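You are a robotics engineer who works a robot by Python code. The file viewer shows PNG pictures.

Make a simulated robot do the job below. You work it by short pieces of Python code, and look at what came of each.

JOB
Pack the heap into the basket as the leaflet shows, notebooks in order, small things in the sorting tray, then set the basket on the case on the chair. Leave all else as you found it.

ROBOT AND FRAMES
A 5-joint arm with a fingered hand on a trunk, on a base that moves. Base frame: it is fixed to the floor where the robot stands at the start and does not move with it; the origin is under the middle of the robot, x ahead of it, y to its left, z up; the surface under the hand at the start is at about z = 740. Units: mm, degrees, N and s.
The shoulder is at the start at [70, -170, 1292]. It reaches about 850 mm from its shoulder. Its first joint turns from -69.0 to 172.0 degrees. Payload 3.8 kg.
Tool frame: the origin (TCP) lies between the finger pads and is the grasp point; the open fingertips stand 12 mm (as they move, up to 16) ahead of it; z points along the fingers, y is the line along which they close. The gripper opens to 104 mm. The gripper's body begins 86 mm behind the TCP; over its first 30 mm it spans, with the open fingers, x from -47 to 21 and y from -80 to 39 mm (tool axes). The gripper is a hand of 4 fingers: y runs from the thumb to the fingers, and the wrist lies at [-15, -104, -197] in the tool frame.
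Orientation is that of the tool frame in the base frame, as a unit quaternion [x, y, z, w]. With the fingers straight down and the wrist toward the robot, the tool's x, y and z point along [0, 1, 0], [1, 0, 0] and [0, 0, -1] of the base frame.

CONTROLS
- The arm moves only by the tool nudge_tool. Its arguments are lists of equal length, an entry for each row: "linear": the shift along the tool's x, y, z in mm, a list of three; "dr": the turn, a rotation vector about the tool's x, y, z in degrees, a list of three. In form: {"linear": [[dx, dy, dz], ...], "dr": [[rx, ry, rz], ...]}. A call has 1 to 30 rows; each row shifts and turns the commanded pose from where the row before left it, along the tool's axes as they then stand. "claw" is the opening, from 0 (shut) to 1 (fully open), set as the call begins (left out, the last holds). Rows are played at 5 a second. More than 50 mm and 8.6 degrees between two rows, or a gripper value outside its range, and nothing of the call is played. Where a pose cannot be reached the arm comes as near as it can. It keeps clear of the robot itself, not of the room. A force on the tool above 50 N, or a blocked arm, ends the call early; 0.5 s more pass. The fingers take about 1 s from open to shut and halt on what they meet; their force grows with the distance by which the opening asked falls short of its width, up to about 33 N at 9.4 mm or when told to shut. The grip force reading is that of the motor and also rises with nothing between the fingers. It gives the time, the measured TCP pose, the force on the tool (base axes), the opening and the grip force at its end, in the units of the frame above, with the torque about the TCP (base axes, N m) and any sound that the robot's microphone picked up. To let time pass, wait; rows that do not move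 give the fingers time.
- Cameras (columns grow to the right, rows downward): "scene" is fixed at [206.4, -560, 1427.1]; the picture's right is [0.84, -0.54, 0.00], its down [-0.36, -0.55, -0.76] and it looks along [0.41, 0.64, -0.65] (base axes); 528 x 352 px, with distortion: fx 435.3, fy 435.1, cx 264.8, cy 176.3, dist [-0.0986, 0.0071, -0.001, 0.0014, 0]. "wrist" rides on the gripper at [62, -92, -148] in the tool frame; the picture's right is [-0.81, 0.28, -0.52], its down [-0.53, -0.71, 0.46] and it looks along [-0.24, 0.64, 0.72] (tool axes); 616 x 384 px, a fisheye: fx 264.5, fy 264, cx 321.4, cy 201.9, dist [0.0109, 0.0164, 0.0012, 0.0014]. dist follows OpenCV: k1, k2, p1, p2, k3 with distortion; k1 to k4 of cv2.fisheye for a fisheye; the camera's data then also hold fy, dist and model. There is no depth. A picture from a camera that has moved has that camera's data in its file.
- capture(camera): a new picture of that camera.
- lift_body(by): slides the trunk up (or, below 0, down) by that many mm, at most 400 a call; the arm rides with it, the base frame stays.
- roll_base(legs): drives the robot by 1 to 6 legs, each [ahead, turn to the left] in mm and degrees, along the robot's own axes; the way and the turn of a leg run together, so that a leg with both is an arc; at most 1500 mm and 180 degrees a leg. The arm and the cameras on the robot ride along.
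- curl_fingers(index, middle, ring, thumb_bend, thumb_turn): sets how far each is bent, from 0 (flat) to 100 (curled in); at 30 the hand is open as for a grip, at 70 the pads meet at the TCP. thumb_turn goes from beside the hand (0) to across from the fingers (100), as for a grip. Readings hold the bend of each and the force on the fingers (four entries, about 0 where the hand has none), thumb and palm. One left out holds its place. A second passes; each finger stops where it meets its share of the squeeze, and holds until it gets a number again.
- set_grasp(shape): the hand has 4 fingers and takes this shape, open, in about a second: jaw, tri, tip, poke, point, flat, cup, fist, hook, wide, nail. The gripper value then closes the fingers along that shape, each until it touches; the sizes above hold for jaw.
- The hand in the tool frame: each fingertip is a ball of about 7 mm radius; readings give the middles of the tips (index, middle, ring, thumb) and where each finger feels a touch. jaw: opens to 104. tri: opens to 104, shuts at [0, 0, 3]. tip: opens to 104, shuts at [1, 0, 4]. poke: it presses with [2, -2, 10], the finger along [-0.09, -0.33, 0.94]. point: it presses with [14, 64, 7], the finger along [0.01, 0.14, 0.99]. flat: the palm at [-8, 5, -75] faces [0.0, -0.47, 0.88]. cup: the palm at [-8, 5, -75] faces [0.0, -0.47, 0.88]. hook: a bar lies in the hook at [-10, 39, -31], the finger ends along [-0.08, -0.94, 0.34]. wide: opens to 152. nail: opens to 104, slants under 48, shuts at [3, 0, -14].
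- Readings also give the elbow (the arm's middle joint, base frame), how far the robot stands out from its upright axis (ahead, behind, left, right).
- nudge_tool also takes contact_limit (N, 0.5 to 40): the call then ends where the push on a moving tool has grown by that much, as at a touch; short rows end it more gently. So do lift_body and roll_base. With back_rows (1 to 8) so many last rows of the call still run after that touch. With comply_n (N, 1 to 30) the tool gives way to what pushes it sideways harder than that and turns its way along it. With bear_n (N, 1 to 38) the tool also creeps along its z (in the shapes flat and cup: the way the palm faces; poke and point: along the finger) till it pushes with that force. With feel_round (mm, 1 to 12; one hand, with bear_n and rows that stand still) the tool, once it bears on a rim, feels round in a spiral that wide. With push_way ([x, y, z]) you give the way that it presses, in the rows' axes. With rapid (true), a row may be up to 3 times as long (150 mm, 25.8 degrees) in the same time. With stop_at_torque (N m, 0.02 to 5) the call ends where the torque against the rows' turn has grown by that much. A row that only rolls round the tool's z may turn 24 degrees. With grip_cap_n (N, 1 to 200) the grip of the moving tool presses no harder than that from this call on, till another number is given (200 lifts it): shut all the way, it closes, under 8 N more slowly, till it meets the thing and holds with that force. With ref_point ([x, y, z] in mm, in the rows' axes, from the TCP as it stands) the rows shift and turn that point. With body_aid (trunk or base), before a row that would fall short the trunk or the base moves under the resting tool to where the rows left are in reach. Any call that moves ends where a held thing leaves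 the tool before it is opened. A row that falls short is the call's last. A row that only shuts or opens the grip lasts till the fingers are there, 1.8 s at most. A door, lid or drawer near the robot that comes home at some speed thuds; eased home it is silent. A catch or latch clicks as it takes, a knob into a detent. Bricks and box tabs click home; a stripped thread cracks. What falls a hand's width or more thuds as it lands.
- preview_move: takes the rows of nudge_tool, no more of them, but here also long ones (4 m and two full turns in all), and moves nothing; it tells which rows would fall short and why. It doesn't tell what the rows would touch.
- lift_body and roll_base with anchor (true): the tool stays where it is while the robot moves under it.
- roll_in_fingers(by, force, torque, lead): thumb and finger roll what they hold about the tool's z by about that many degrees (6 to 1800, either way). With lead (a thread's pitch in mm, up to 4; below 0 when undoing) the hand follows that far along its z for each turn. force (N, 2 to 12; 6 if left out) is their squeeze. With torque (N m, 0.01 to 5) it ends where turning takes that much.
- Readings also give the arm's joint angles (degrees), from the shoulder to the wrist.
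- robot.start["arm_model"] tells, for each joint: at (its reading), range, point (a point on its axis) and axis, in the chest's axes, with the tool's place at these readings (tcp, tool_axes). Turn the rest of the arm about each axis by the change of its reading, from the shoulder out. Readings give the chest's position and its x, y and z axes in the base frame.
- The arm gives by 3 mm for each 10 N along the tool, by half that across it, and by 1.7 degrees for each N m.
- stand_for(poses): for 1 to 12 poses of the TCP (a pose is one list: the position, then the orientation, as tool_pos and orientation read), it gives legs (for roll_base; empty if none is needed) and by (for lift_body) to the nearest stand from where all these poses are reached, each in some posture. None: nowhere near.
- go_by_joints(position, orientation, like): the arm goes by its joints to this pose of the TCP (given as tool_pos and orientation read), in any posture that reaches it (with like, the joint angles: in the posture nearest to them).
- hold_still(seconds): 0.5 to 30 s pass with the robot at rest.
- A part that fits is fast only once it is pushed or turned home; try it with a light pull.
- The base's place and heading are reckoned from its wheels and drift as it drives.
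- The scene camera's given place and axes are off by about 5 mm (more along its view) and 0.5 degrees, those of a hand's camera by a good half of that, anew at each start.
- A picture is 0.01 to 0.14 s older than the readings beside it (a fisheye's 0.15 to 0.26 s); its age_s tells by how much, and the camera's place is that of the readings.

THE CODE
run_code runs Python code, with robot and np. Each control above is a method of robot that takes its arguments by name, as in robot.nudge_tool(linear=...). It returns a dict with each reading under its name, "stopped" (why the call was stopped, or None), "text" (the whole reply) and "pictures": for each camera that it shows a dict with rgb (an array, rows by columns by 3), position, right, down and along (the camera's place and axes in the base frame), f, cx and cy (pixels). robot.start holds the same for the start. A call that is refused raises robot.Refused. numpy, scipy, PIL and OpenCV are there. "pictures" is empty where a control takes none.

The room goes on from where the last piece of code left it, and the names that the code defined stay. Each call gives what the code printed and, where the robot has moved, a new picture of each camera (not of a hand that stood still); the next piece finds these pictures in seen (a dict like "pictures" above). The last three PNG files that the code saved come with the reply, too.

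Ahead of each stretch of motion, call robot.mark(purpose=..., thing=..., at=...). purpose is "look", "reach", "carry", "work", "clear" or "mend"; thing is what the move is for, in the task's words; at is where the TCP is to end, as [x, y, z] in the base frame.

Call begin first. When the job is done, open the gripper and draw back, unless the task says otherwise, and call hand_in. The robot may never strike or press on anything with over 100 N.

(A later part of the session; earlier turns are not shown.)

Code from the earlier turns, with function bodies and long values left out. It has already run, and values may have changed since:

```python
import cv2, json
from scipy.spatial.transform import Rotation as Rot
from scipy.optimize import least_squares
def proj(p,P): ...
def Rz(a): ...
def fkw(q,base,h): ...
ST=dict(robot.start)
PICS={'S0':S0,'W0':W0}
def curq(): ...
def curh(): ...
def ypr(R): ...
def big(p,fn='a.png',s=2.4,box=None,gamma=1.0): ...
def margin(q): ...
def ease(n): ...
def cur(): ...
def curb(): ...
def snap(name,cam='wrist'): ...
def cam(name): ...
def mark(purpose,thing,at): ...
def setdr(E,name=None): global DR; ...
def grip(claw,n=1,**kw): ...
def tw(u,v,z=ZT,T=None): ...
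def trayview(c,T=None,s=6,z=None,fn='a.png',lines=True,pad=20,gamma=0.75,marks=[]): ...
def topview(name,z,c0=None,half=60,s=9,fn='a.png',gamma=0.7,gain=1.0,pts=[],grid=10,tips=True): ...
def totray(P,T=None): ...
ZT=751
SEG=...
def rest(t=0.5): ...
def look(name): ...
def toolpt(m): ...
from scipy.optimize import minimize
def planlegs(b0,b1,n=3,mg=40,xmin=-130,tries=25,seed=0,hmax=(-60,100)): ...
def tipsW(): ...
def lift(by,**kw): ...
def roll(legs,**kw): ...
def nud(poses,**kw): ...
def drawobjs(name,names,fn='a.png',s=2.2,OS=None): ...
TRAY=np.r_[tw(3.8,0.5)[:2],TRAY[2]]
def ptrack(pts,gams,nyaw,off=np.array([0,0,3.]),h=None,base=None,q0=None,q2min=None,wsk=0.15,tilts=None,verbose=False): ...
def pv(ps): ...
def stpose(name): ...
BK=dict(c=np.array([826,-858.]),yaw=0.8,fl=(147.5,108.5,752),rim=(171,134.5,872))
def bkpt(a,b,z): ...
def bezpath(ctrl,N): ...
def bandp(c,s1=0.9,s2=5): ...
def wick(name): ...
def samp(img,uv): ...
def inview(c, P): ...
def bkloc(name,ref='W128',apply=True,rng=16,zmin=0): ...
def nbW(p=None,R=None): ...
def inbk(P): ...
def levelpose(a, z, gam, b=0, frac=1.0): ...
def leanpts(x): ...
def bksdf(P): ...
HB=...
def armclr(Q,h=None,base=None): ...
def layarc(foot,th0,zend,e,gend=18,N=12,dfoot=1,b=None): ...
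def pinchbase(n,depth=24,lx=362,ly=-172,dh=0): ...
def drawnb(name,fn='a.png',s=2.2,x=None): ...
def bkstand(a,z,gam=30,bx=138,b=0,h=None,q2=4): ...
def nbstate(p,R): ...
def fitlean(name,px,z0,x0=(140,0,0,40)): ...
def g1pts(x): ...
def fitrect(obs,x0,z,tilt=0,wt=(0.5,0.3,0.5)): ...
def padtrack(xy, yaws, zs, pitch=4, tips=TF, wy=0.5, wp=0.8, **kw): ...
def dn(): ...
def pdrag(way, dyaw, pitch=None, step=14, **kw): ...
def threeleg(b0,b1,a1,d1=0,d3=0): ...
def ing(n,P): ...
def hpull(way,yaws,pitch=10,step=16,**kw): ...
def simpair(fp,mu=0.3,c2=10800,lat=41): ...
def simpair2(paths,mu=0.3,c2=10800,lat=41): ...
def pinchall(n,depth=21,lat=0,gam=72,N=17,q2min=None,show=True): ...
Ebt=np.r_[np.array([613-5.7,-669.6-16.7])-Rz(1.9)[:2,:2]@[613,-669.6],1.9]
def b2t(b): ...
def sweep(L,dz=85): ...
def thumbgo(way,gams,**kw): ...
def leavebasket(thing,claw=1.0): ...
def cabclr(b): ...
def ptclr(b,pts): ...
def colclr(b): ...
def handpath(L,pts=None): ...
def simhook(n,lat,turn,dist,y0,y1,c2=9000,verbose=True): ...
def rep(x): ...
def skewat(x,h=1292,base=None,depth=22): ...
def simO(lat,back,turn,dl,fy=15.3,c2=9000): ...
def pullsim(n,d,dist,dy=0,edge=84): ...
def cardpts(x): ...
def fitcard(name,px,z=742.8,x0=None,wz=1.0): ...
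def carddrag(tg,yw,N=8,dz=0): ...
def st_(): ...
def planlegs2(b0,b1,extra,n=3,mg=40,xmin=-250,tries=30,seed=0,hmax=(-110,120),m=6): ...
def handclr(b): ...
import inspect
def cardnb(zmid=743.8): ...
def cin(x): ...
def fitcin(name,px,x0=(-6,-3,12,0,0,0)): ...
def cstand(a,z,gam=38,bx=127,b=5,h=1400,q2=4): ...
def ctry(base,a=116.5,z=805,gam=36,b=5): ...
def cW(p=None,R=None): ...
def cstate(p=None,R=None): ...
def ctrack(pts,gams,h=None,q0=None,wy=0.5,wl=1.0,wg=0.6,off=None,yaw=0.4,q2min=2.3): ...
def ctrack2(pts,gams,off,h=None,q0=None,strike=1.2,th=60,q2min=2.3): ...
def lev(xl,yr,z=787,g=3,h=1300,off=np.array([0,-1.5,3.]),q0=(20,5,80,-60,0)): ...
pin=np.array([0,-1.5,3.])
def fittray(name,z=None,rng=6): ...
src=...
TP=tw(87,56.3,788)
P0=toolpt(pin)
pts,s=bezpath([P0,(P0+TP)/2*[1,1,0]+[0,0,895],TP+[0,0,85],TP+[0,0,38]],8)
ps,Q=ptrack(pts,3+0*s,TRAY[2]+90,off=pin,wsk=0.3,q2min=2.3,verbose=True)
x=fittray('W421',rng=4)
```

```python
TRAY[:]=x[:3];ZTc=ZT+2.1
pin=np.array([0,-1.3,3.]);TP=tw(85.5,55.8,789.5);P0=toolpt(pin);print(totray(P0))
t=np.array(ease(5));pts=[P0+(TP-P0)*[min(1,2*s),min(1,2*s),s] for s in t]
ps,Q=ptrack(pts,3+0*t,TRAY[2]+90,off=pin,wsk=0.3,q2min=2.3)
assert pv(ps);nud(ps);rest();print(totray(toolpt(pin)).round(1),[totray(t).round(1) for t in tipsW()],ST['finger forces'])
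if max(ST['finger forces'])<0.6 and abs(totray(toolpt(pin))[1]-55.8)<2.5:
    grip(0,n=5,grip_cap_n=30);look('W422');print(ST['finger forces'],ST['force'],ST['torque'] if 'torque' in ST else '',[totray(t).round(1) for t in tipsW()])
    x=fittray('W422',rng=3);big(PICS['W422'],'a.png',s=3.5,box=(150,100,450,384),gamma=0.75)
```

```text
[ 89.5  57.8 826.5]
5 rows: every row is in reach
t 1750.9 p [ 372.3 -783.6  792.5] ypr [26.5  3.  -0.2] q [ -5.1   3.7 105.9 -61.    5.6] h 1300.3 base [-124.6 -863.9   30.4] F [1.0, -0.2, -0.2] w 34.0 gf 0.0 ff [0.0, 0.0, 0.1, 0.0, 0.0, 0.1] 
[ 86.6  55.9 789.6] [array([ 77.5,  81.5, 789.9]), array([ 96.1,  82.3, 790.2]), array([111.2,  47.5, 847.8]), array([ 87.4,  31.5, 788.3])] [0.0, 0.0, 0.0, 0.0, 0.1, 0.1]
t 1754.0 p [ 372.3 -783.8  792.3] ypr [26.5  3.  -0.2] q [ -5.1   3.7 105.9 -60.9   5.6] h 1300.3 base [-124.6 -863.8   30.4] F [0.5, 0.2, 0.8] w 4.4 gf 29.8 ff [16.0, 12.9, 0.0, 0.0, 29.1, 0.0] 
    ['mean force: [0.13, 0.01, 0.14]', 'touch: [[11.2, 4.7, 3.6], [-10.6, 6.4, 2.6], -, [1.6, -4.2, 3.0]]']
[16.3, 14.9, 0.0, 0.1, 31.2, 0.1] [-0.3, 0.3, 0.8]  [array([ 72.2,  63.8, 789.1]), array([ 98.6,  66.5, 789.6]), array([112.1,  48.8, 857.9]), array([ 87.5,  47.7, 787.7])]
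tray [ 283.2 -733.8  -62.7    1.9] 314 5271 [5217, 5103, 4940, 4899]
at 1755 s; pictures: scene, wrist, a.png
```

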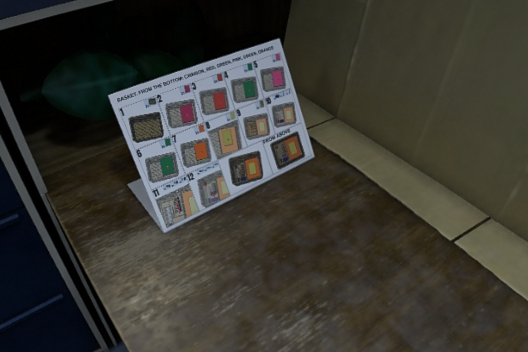

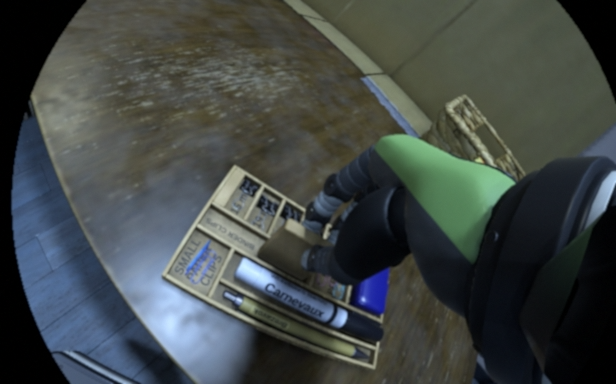

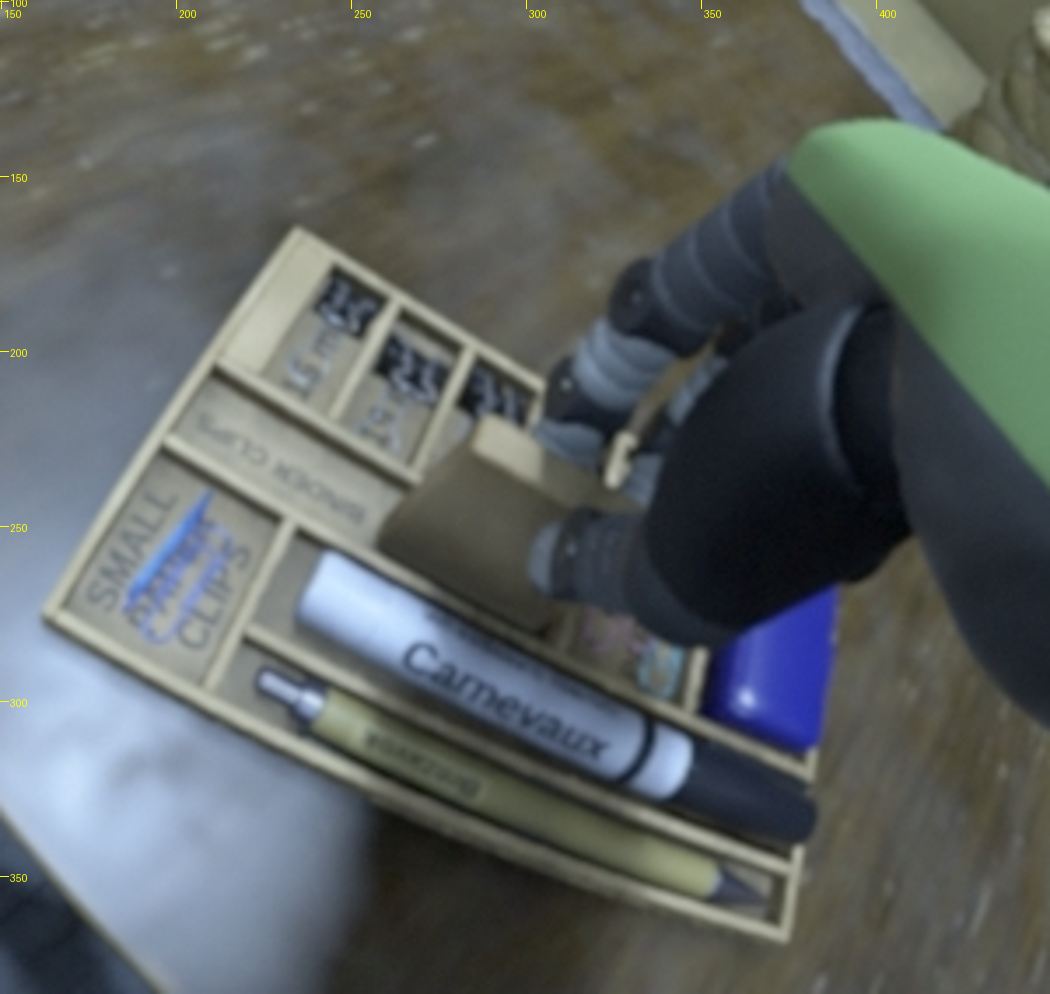

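```python
TRAY[:]=x[:3];p_,R_=cur();print(np.round(ST['fingertips'],1).tolist())
mark('carry','sorting tray',bkpt(-79,10,798))
lift(14);look('W423');print(np.round(ST['fingertips'],1).tolist(),ST['finger forces'],[l for l in ST['text'].split('\n') if l.startswith(('touch','mean','torque'))])
def fittin(name,x0):
    # tray pose in the tool frame: x=(translation, rotvec deg) of a tray frame with z=0 on the rim
    c=cam(name);p,R=stpose(name);g=cv2.GaussianBlur(c['rgb'].astype(np.float32),(0,0),0.6);I=(g[...,0]+g[...,1])/2-0.6*g[...,2];A=[];N=[]
    for a,b in SEG:
        a=np.array(a,float);b=np.array(b,float);l=np.linalg.norm(b-a);n=np.array([(b-a)[1],-(b-a)[0]])/l
        for s in np.arange(4,l-3,3): A.append(a+(b-a)*s/l);N.append(n)
    A=np.c_[A,np.zeros(len(A))];N=np.c_[N,np.zeros(len(N))];t0,R0=x0;G_=np.array([86,56,32.])
    def pose(x): Rn=R0@Rot.from_rotvec(x[3:],degrees=True).as_matrix();return t0+R0@(G_+x[:3])-Rn@G_,Rn
    def W(X,x): t,Rn=pose(x);return p+(t+X@Rn.T)@R.T
    u_=proj(c,W(A,np.zeros(6)));ok=(u_[:,1]<378)&(samp(PICS[name]['mask'].astype(np.float32),u_)<0.5);A=A[ok];N=N[ok]
    sc=lambda x:float(np.clip(samp(I,proj(c,W(A,x)))-0.5*(samp(I,proj(c,W(A+3.5*N,x)))+samp(I,proj(c,W(A-3.5*N,x)))),-30,30).sum())
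    rg=np.random.default_rng(0);r=min((minimize(lambda x:-sc(x)+20*x[:3]@x[:3],s0,method='Powell',options=dict(xtol=0.05,ftol=1e-4)) for s0 in [np.zeros(6)]+list(rg.normal(size=(8,6))*[.5,.5,.5,2,2,1])),key=lambda r:r.fun)
    print('tray in hand change',r.x.round(1),round(-r.fun),len(A));return pose(r.x)
TI0=(R_.T@(tw(0,0,ZT+1.9)-p_),R_.T@Rz(TRAY[2]));TI0=fittin('W422',TI0);TI=fittin('W423',TI0)
def tW(p=None,R=None,z=-12):
    if p is None: p,R=cur()
    X=np.array([[-1.5,-1.5,z],[188,-1.5,z],[188,119,z],[-1.5,119,z]]);return p+(TI[0]+X@TI[1].T)@R.T
print(tW().round(1));big(PICS['W423'],'a.png',s=3.5,box=(150,100,450,384),gamma=0.75)
```

```text
[[14.8, 6.5, 3.5], [-11.6, 9.6, 3.3], [-25.5, -4.3, -65.8], [-0.7, -9.4, 4.1]]
t 1755.4 p [ 371.  -782.7  805.8] ypr [26.5  3.  -0.1] q [ -5.1   3.7 105.9 -60.9   5.6] h 1314.3 base [-124.2 -864.4   30.4] F [-1.7, 0.0, -1.1] w 3.9 gf 29.9 ff [15.0, 14.5, 0.0, 0.0, 29.5, 0.1] 
    ['touch: [[9.9, 5.2, 3.0], [-7.8, 5.0, 2.4], -, [2.1, -5.8, 4.3]]']
[[8.5, 9.5, 2.9], [-7.0, 9.5, 2.3], [-25.5, -4.3, -65.8], [1.0, -8.8, 2.9]] [15.6, 12.1, 0.0, 0.0, 27.5, 0.1] ['mean force: [0.3, -0.09, -1.49]', 'touch: [[7.5, 4.3, 2.5], [-7.1, 4.4, 3.4], -, [0.5, -5.3, 3.0]]']
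tray in hand change [-0.5  0.2 -0.4 -0.1 -0.4 -0.1] 6984 306
tray in hand change [-0.3 -0.4 -0.2  0.9  1.6 -0.5] 7149 313
[[ 280.  -729.3  755.1]
 [ 365.1 -898.6  751.1]
 [ 472.8 -844.5  752.7]
 [ 387.7 -675.2  756.8]]
at 1756 s; pictures: scene, wrist, a.png
```

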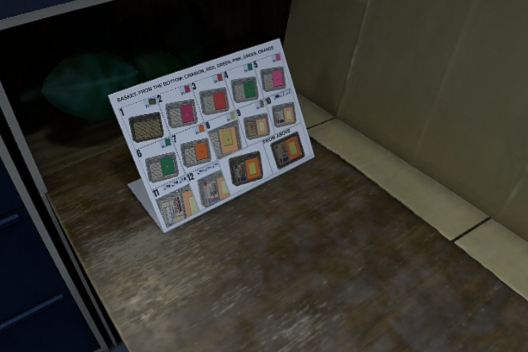

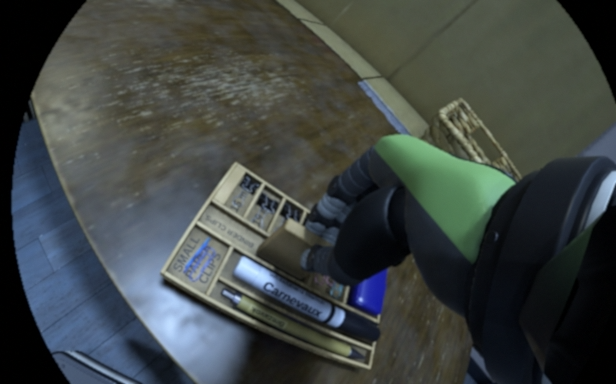

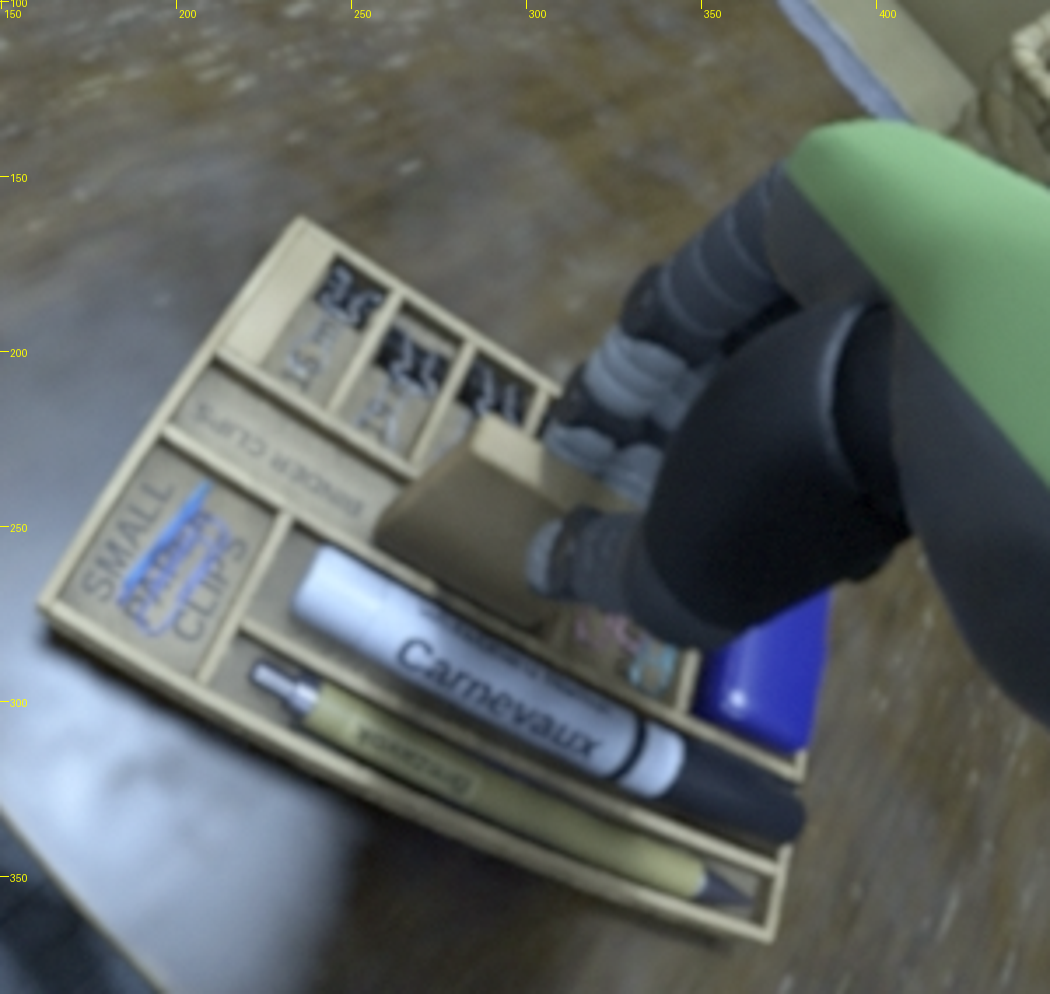

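```python
grip(0,n=3,grip_cap_n=20)
for k in range(3):
    rest();print(np.round(ST['fingertips'],1)[[0,1,3]].tolist(),ST['finger forces'])
snap('W424');TI=fittin('W424',TI);print(tW().round(1))
```

```text
t 1757.0 p [ 370.9 -782.8  806. ] ypr [26.5  3.  -0.2] q [ -5.1   3.7 106.  -61.    5.6] h 1314.3 base [-124.3 -864.3   30.4] F [0.0, -0.5, -1.6] w 4.2 gf 20.9 ff [9.7, 9.3, 0.1, 0.0, 19.0, 0.0] 
    ['mean force: [0.24, -0.14, -1.27]', 'touch: [[8.8, 4.4, 3.2], [-8.5, 5.6, 4.0], -, [0.8, -4.5, 2.8]]']
[[8.9, 9.6, 3.1], [-8.0, 9.9, 4.2], [-0.7, -9.9, 2.8]] [9.4, 8.6, 0.0, 0.0, 17.9, 0.0]
[[8.9, 9.6, 3.1], [-8.0, 9.9, 4.2], [-0.7, -9.9, 2.8]] [9.3, 8.6, 0.0, 0.1, 17.9, 0.1]
[[7.9, 8.9, 2.8], [-9.7, 10.3, 4.3], [-0.7, -9.9, 2.8]] [10.0, 8.6, 0.0, 0.0, 18.5, 0.0]
tray in hand change [ 0.9  0.1 -0.5 -3.3  3.8  3.9] 7330 311
[[ 273.9 -735.5  763.8]
 [ 370.  -898.   746.9]
 [ 473.4 -836.3  742.1]
 [ 377.3 -673.8  759. ]]
at 1758 s; pictures: scene, wrist
```

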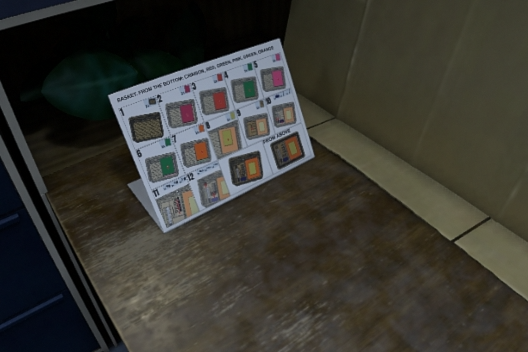

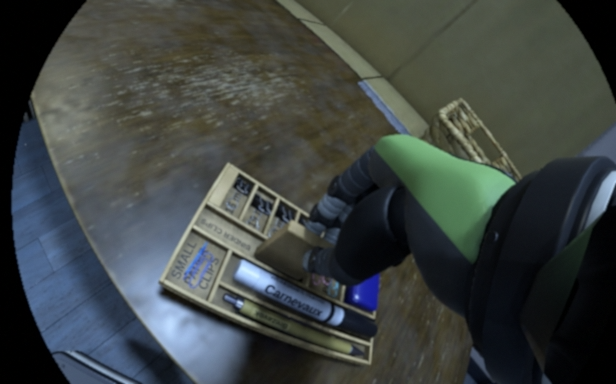

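```python
for n in ('W419','W420','W421','W422','W423','W424'): s_=PICS[n]['st'];print(n,s_['moment'],s_['mean force'],s_['robot x, y, heading'][2])
M=[]
for k in range(6):
    r=robot.capture(camera='wrist');M.append((r.get('moment'),r.get('force'),r.get('fingertips'),r.get('clock')))
for m in M: print(m)
big(PICS['W424'],'a.png',s=3.5,box=(150,100,450,384),gamma=0.75);big(r['pictures']['wrist'],'b.png',s=3.5,box=(150,100,450,384),gamma=0.75)
```

```text
W419 [-0.03, -0.02, -0.01] [0.28, -0.02, -0.29] 1.8
W420 [-0.01, 0.0, 0.02] [0.17, 0.04, 0.09] 27.6
W421 [0.02, -0.02, -0.04] [-0.37, -0.15, -0.24] 27.6
W422 [-0.07, 0.04, 0.0] [-0.41, 0.22, -0.09] 27.6
W423 [0.01, 0.01, -0.02] [0.3, -0.09, -1.49] 27.6
W424 [0.0, 0.06, -0.02] [0.17, -0.23, -1.14] 27.6
(None, None, None, None)
(None, None, None, None)
(None, None, None, None)
(None, None, None, None)
(None, None, None, None)
(None, None, None, None)
at 1758 s; pictures: a.png, b.png
```

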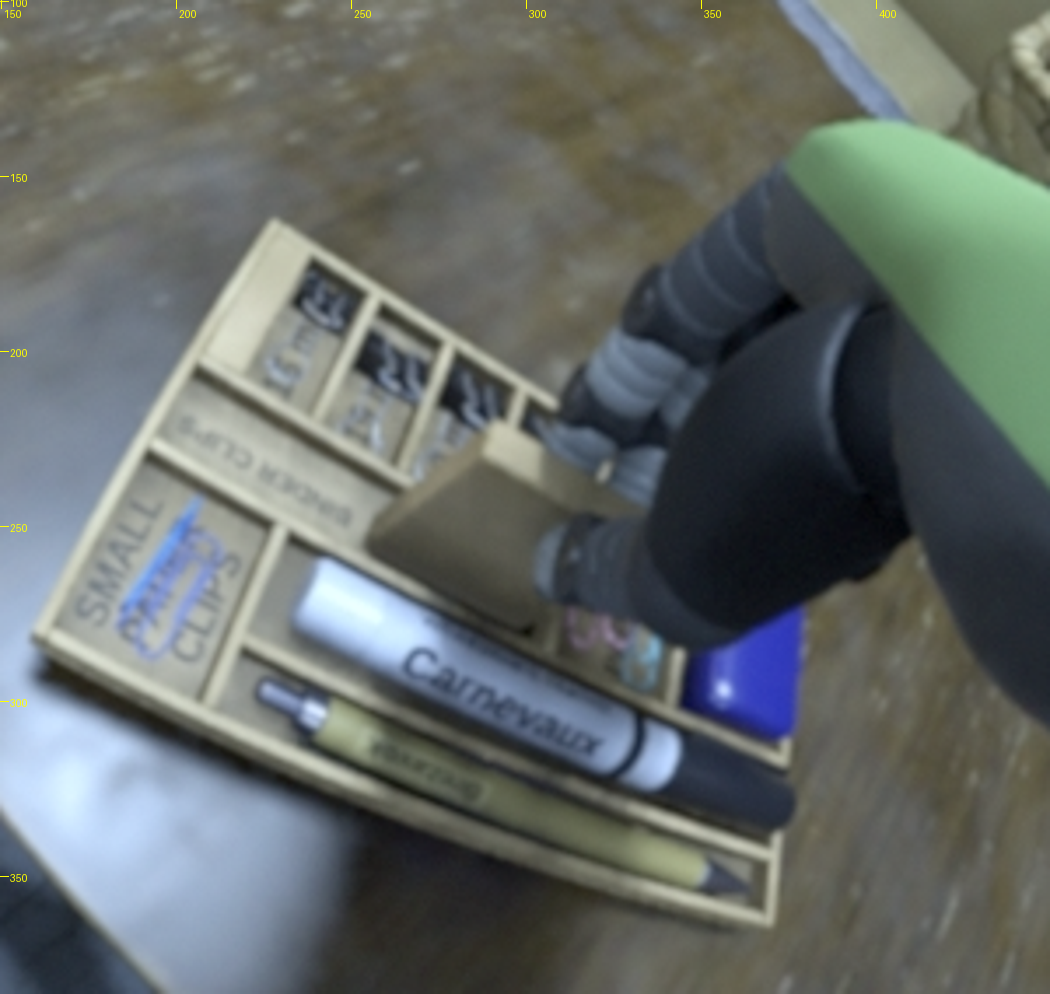

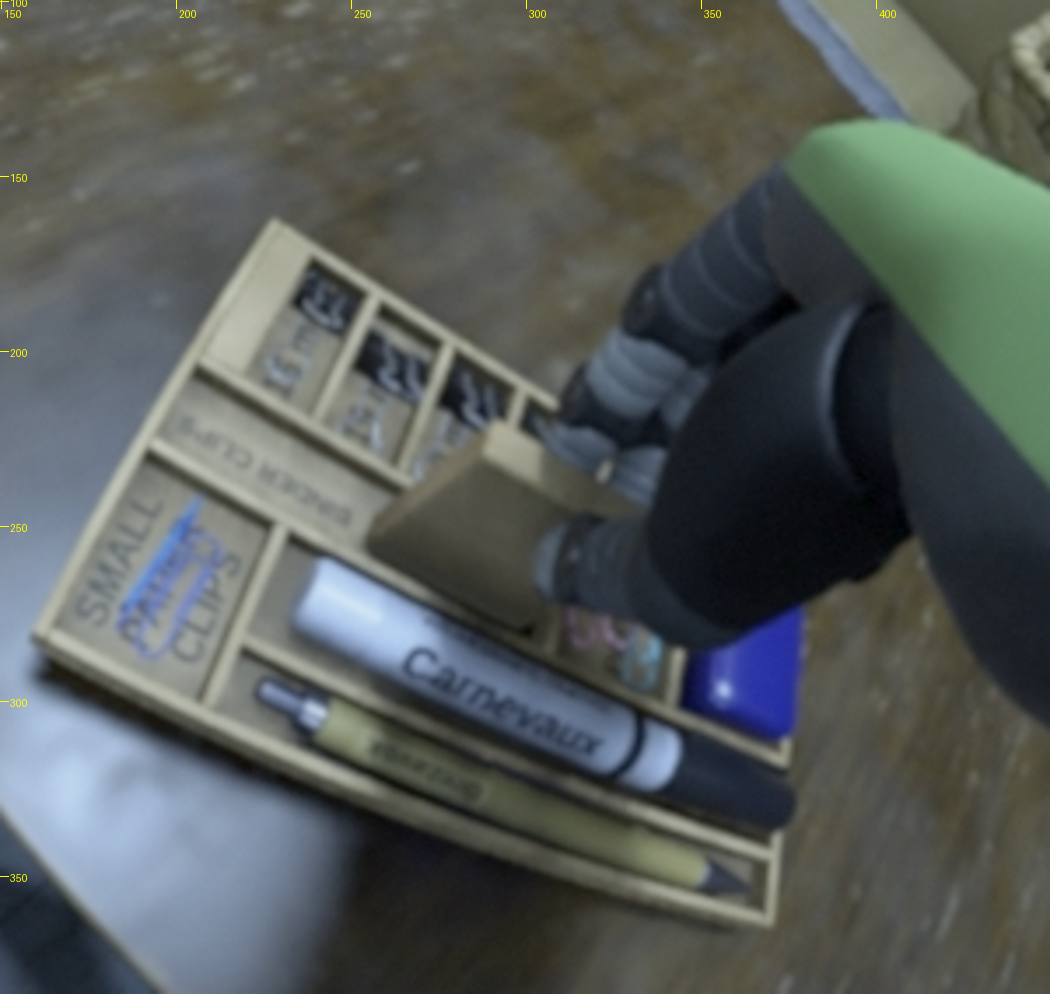

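```python
def tstate():
    W=tW();return 'yaw %.1f tilt along u %.1f along v %.1f low %.1f'%(np.degrees(np.arctan2(*(W[1]-W[0])[[1,0]])),np.degrees(np.arcsin((W[1,2]-W[0,2])/189.5)),np.degrees(np.arcsin((W[3,2]-W[0,2])/120.5)),W[:,2].min())
print(tstate())
lift(20)
for n in ('W425','W426'):
    rest(1.0);snap(n);print(np.round(ST['fingertips'],1)[[0,1,3]].tolist(),ST['finger forces'],ST['mean force']);TI=fittin(n,TI);print(tstate())
```

```text
yaw -59.4 tilt along u -5.1 along v -2.3 low 742.1
t 1759.4 p [ 372.2 -782.8  825.9] ypr [26.5  3.  -0.1] q [ -5.2   3.6 106.1 -61.    5.6] h 1333.7 base [-124.9 -864.    30.4] F [-1.0, 0.0, -1.2] w 5.0 gf 19.9 ff [10.1, 8.6, 0.0, 0.0, 18.6, 0.0] 
    ['touch: [[7.6, 4.8, 3.0], [-9.5, 5.3, 3.5], -, [-0.3, -5.3, 3.2]]']
[[7.9, 8.9, 2.8], [-9.7, 10.3, 4.3], [-0.7, -9.9, 2.8]] [10.1, 8.5, 0.0, 0.0, 18.6, 0.0] [0.01, 0.01, -1.28]
tray in hand change [-1.7 -0.3  1.   0.6 -0.1 -3. ] 7011 314
yaw -62.4 tilt along u -5.0 along v -2.0 low 764.1
[[7.9, 8.9, 2.8], [-9.7, 10.3, 4.3], [-0.7, -9.9, 2.8]] [10.1, 8.5, 0.0, 0.1, 18.6, 0.0] [0.08, 0.2, -1.31]
tray in hand change [-0.4 -0.3  0.4 -0.  -0.2 -0.1] 7044 323
yaw -62.4 tilt along u -4.8 along v -2.0 low 764.8
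at 1761 s; pictures: scene, wrist
```

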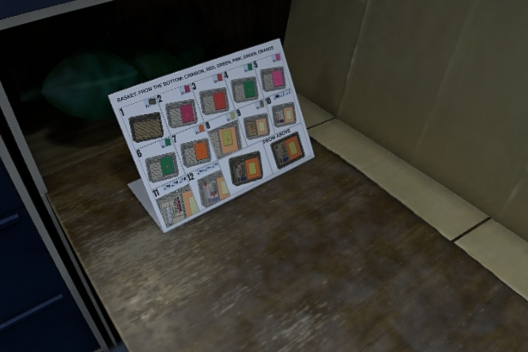

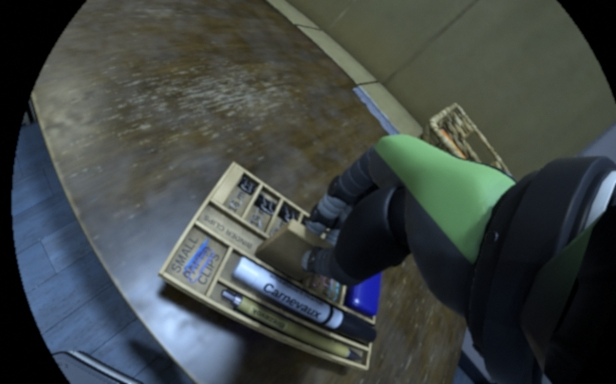

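```python
L=planlegs(curb(),b2t([105,-712,3.6]),n=3,mg=42,hmax=(-60,80),xmin=-260)
handpath(L,pts=tW()[[2,3]])
lift(135)
roll(L);look('W427');print(np.round(ST['fingertips'],1)[[0,1,3]].tolist(),ST['finger forces'],ST['mean force'])
setdr(np.r_[-Rz(-Ebt[2])[:2,:2]@Ebt[:2],-Ebt[2]],'W427');TI=fittin('W427',TI);print(tstate())
big(PICS['W427'],'a.png',s=2.2,gamma=0.8)
```

```text
legs [[118.0, 2.6], [100.4, -10.0], [38.4, -17.5]] cost 1.16 via [[-25.0, -802.0, 33.0], [64.0, -755.0, 23.0], [101.0, -746.0, 6.0]] col 52
[-125. -864.   30.] clr 195 cab 885 [[471.0, -841.0, 765.0], [383.0, -674.0, 781.0]]
[ -91. -844.   31.] clr 170 cab 868 [[504.0, -812.0, 765.0], [414.0, -646.0, 781.0]]
[ -58. -823.   32.] clr 141 cab 851 [[537.0, -782.0, 765.0], [445.0, -618.0, 781.0]]
[ -25. -802.   33.] clr 105 cab 834 [[570.0, -752.0, 765.0], [475.0, -589.0, 781.0]]
[   4. -785.   30.] clr 88 cab 814 [[600.0, -769.0, 765.0], [515.0, -601.0, 781.0]]
[  33. -769.   26.] clr 72 cab 797 [[630.0, -788.0, 765.0], [554.0, -615.0, 781.0]]
[  64. -755.   23.] clr 56 cab 783 [[658.0, -809.0, 765.0], [593.0, -632.0, 781.0]]
[  76. -751.   17.] clr 59 cab 778 [[661.0, -864.0, 765.0], [614.0, -682.0, 781.0]]
[  88. -747.   11.] clr 57 cab 777 [[659.0, -920.0, 765.0], [631.0, -734.0, 781.0]]
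[ 101. -746.    6.] clr 52 cab 781 [[651.0, -976.0, 765.0], [642.0, -787.0, 781.0]]
t 1763.6 p [ 372.  -782.7  961.1] ypr [26.5  3.  -0.1] q [ -5.1   3.6 105.8 -60.8   5.6] h 1468.8 base [-123.8 -863.5   30.4] F [0.8, 0.0, -1.5] w 4.6 gf 19.9 ff [8.7, 9.4, 0.0, 0.0, 18.0, 0.1] 
    ['touch: [[7.3, 5.7, 3.2], [-6.8, 4.9, 2.7], -, [1.0, -5.3, 3.0]]']
t 1767.0 p [ 591.  -870.3  962. ] ypr [ 2.5  3.2 -0.2] q [ -5.2   3.6 105.9 -60.6   5.4] h 1469.4 base [ 105.8 -742.4    6.2] F [0.1, -0.5, -1.4] w 4.6 gf 20.5 ff [8.8, 9.7, 0.0, 0.0, 18.3, 0.1] 
    ['touch: [[8.1, 4.8, 3.8], [-8.3, 5.5, 3.4], -, [-0.1, -5.0, 3.0]]']
[[8.2, 10.0, 3.6], [-7.8, 9.7, 2.7], [0.0, -10.2, 2.0]] [8.8, 9.5, 0.1, 0.0, 18.3, 0.0] [-0.2, 0.15, -1.61]
tray in hand change [ 1.9  1.4 -1.3  0.7 -2.8 -1.7] 6597 332
yaw -90.0 tilt along u -1.9 along v -1.1 low 905.1
at 1767 s; pictures: scene, wrist, a.png
```

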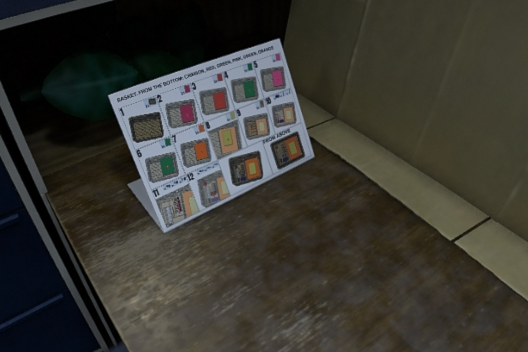

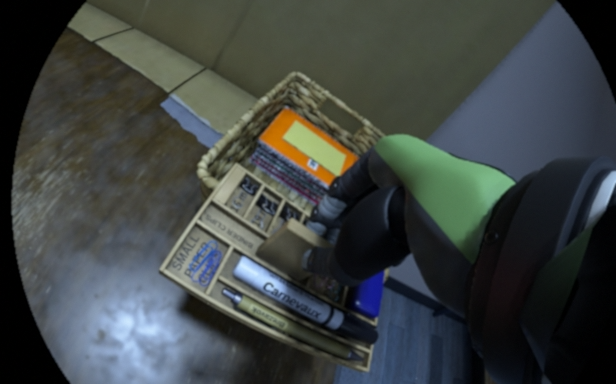

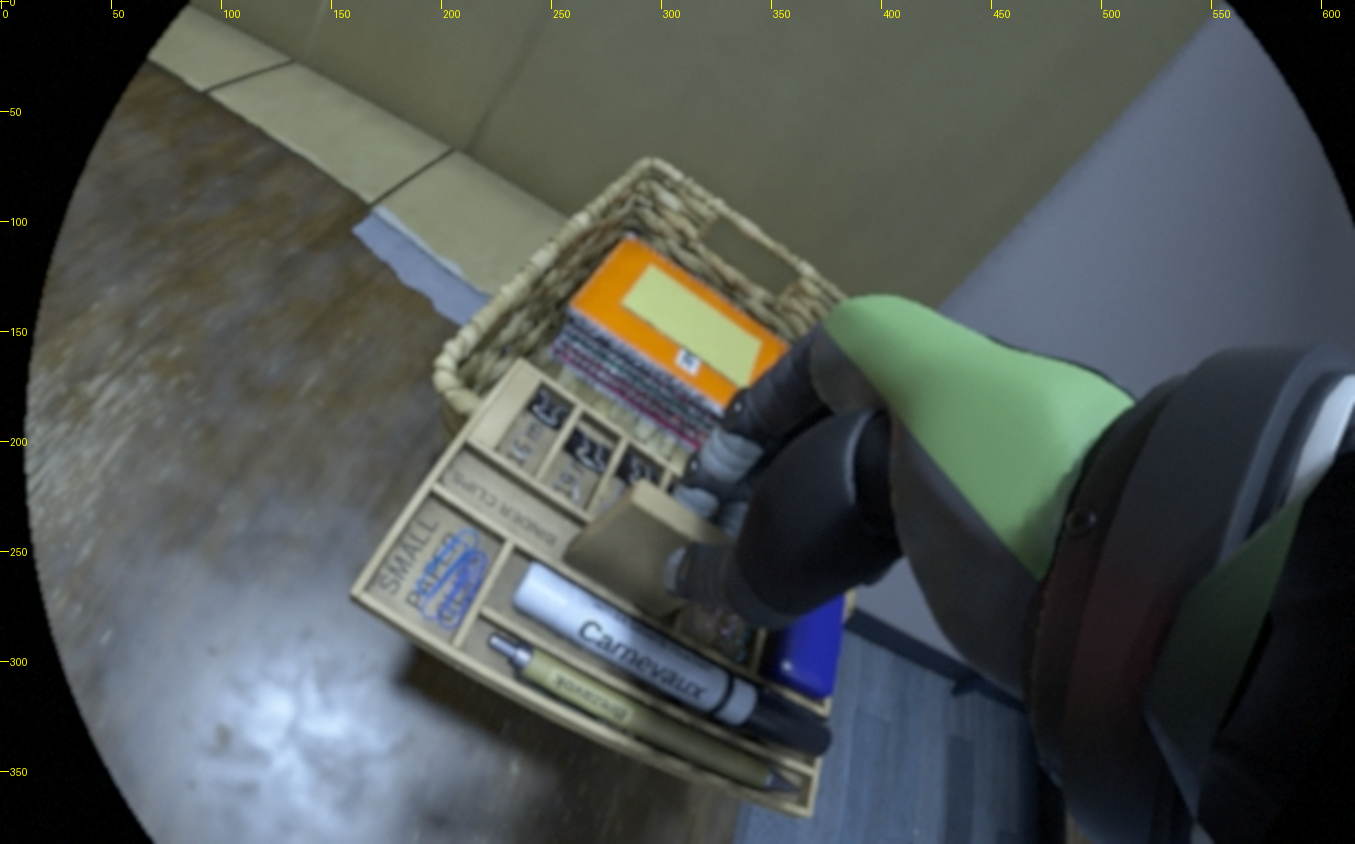

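```python
def masktray(name):
    c=cam(name);p,R=stpose(name);X=np.array([[u,v,z] for u in np.linspace(-5,192,8) for v in np.linspace(-5,123,6) for z in (3,-14)]);uv=proj(c,p+(TI[0]+X@TI[1].T)@R.T)
    m=PICS[name]['mask'].astype(np.uint8).copy();cv2.fillConvexPoly(m,cv2.convexHull(uv.round().astype(np.int32)),1);PICS[name]['mask0']=PICS[name]['mask'];PICS[name]['mask']=m.astype(PICS[name]['mask'].dtype)
masktray('W427');E=bkloc('W427',zmin=806,rng=28)
drawobjs('W427',['orange'],'b.png');print(tstate(),[inbk(w).round(1) for w in tW()])
```

```text
basket seen shifted by [ 1.7 -0.7 -0.5  0.3] ncc [   0.7 1329.1] next [np.float32(0.67), np.float32(0.63), np.float32(0.58), np.float32(0.53)]
base [ 106.6 -714.8    4.8]
yaw -89.5 tilt along u -1.9 along v -1.1 low 905.1 [array([-294.7,   94.9,  913.7]), array([-295.8,  -94.5,  907.5]), array([-175.3,  -95.2,  905.1]), array([-174.2,   94.2,  911.3])]
at 1767 s; pictures: b.png
```

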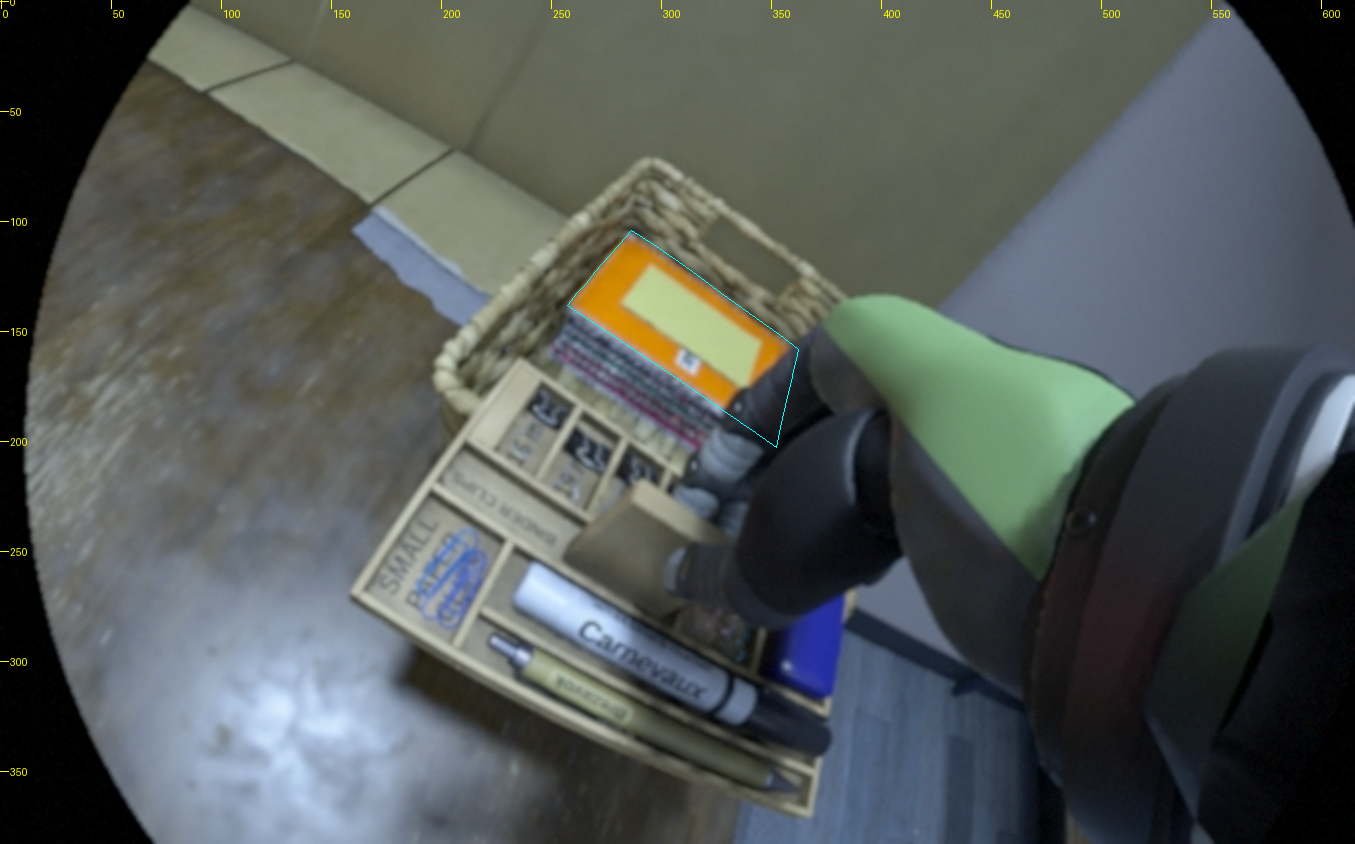

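```python
def ttrack(pts,h=None,wy=0.8,wl=0.3,lev=None):
    h=curh() if h is None else h;base=curb();q=curq();a=fkw(q,base,curh());s_=cur();o=s_[0]-a[0];e0=s_[1]@a[1].T
    off=TI[0]+TI[1]@[93.2,58.7,-12];eu=TI[1][:,0];ev=TI[1][:,1];fw=Rz(BK['yaw'])@[1.,0,0];ps=[];Q=[];l0=np.array([(s_[1]@eu)[2],(s_[1]@ev)[2]])*57;N=len(pts)
    for i,P in enumerate(pts):
        k=1-(i+1)/N
        def f(x):
            p,R=fkw(x,base,h);R=e0@R
            return np.r_[(p+o+R@off-P)*2,57*wy*((R@eu)@fw),wl*(57*(R@eu)[2]-k*l0[0]),57*(R@ev)[2]-k*l0[1],3*max(0,3-margin(x)),(x-q)*0.02]
        q=least_squares(f,q).x;p,R=fkw(q,base,h);R=e0@R;ps.append((p+o,R));Q.append(q)
    return ps,np.array(Q)
C0=tW().mean(0);C1=bkpt(-76,0,C0[2]-6);t=np.array(ease(10));ps,Q=ttrack([C0+(C1-C0)*[s,s,s**3] for s in t])
print(Q[[0,4,-1]].round(1),[inbk(w).round(1) for w in tW(*ps[-1])],ypr(ps[-1][1]),armclr(Q[-1],curh()-150))
assert pv(ps);nud(ps);look('W428');TI=fittin('W428',TI);masktray('W428');E=bkloc('W428',zmin=790,rng=12);print(tstate(),[inbk(w).round(1) for w in tW()])
big(PICS['W428'],'a.png',s=2.2,gamma=0.8)
```

```text
[[ -4.    3.5 104.6 -60.5   4.9]
 [  7.8   3.4  90.8 -58.1   3.9]
 [ 21.7   3.2  70.  -50.6   2.9]] [array([-136.4,   94.6,  905. ]), array([-136. ,  -94.9,  901.8]), array([-15.5, -94.7, 901.8]), array([-15.9,  94.8, 905. ])] [ 1.5  4.3 -1.1] (array([7.]), array([70.]), array([28.]))
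10 rows: every row is in reach
t 1770.5 p [ 746.  -852.4  953.8] ypr [ 1.5  4.1 -1.1] q [ 21.6   3.3  70.1 -50.6   3. ] h 1469.4 base [ 106.5 -714.7    4.8] F [0.2, 0.2, -1.3] w 4.6 gf 19.7 ff [8.9, 9.6, 0.1, 0.0, 18.5, 0.1] 
    ['touch: [[8.0, 5.3, 3.0], [-8.0, 5.0, 2.7], -, [-0.3, -4.5, 2.8]]']
tray in hand change [ 0.1 -1.5  1.9  0.5 -1.   0.3] 5635 317
basket seen shifted by [ 0.2 -0.6  0.2  1.2] ncc [   0.8 1283.2] next [np.float32(0.75), np.float32(0.71), np.float32(0.59), np.float32(0.58)]
base [ 106.9 -710.9    4.6]
yaw -89.1 tilt along u 0.1 along v 0.2 low 903.2 [array([-138.3,   94.4,  903.2]), array([-137.9,  -95.1,  903.3]), array([-17.4, -94.8, 903.9]), array([-17.8,  94.7, 903.7])]
at 1771 s; pictures: scene, wrist, a.png
```

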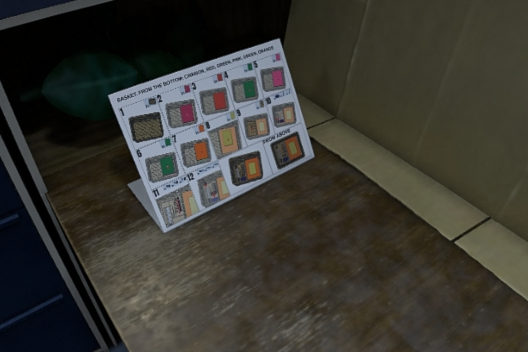

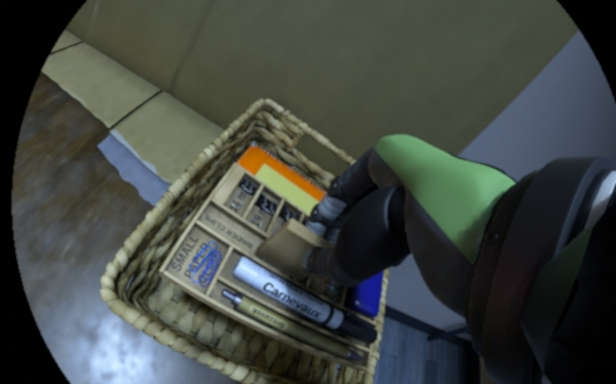

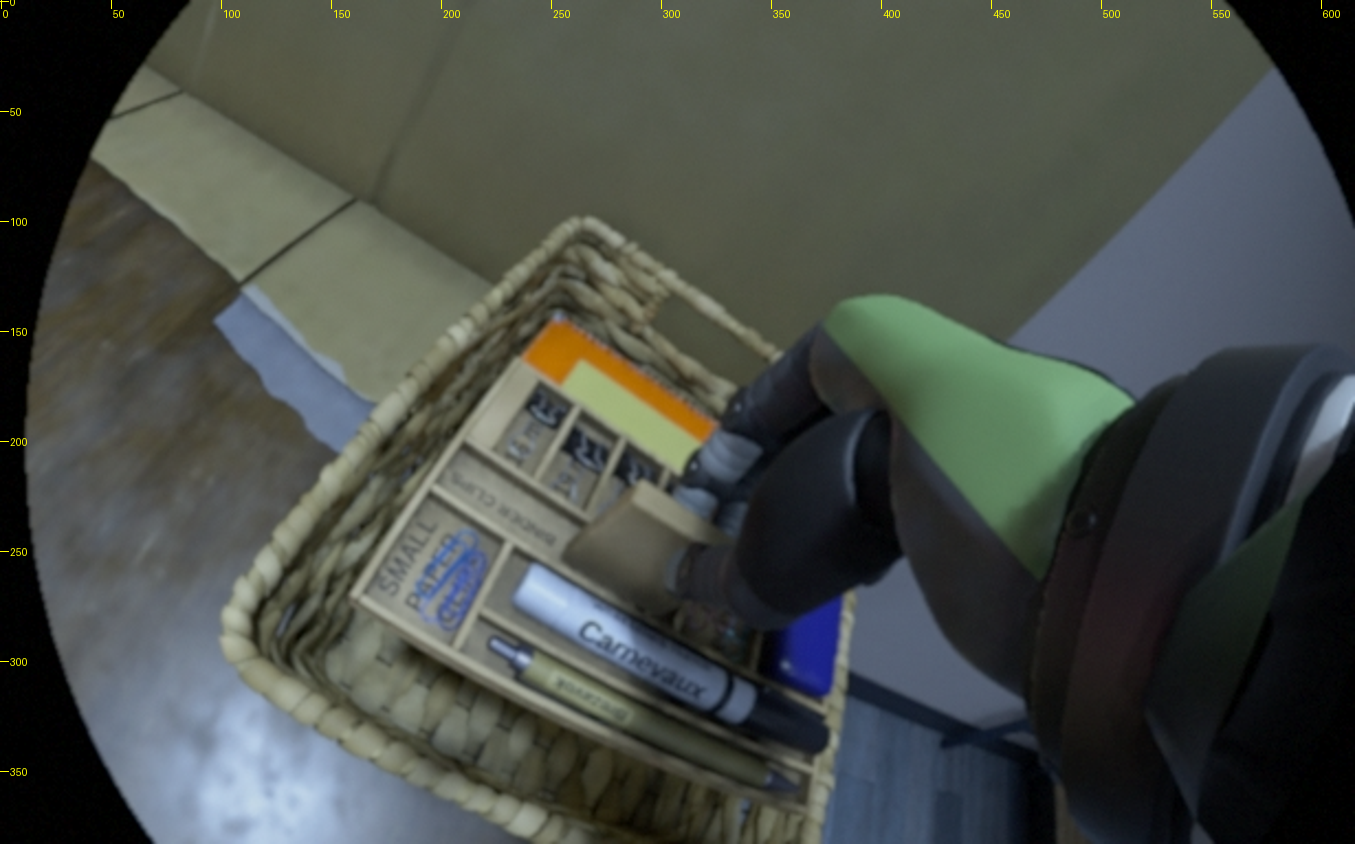

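```python
topview('W428',752,c0=(720,-858),half=150,s=3.3,fn='a.png',grid=20,tips=False,gamma=0.6,pts=[bkpt(a,b,752) for a in (-147.5,) for b in (-108.5,0,108.5)]+list(tW()))
topview('W428',872,c0=(720,-858),half=150,s=3.3,fn='b.png',grid=20,tips=False,gamma=0.6,pts=[bkpt(-171,b,872) for b in (-134.5,0,134.5)]+[bkpt(-163,b,872) for b in (-126,0,126)])
p,R=cur();H=p+HB@R.T-[0,0,151];d=bksdf(H)
for i in np.argsort(d)[:6]: print(HB[i].round(),inbk(H[i]).round(),d[i].round())
print(len(HB))
```

```text
[  0. -70. -45.] [-153.    8.  843.] 6.0
[  21.  -80. -100.] [-167.   30.  897.] 20.0
[ -47.  -80. -100.] [-167.  -38.  898.] 21.0
[-47. -40. -60.] [-124.  -38.  861.] 38.0
[  62.  -92. -123.] [-181.   72.  918.] 42.0
[  82.  -72. -133.] [-162.   92.  929.] 52.0
10
at 1771 s; pictures: a.png, b.png
```

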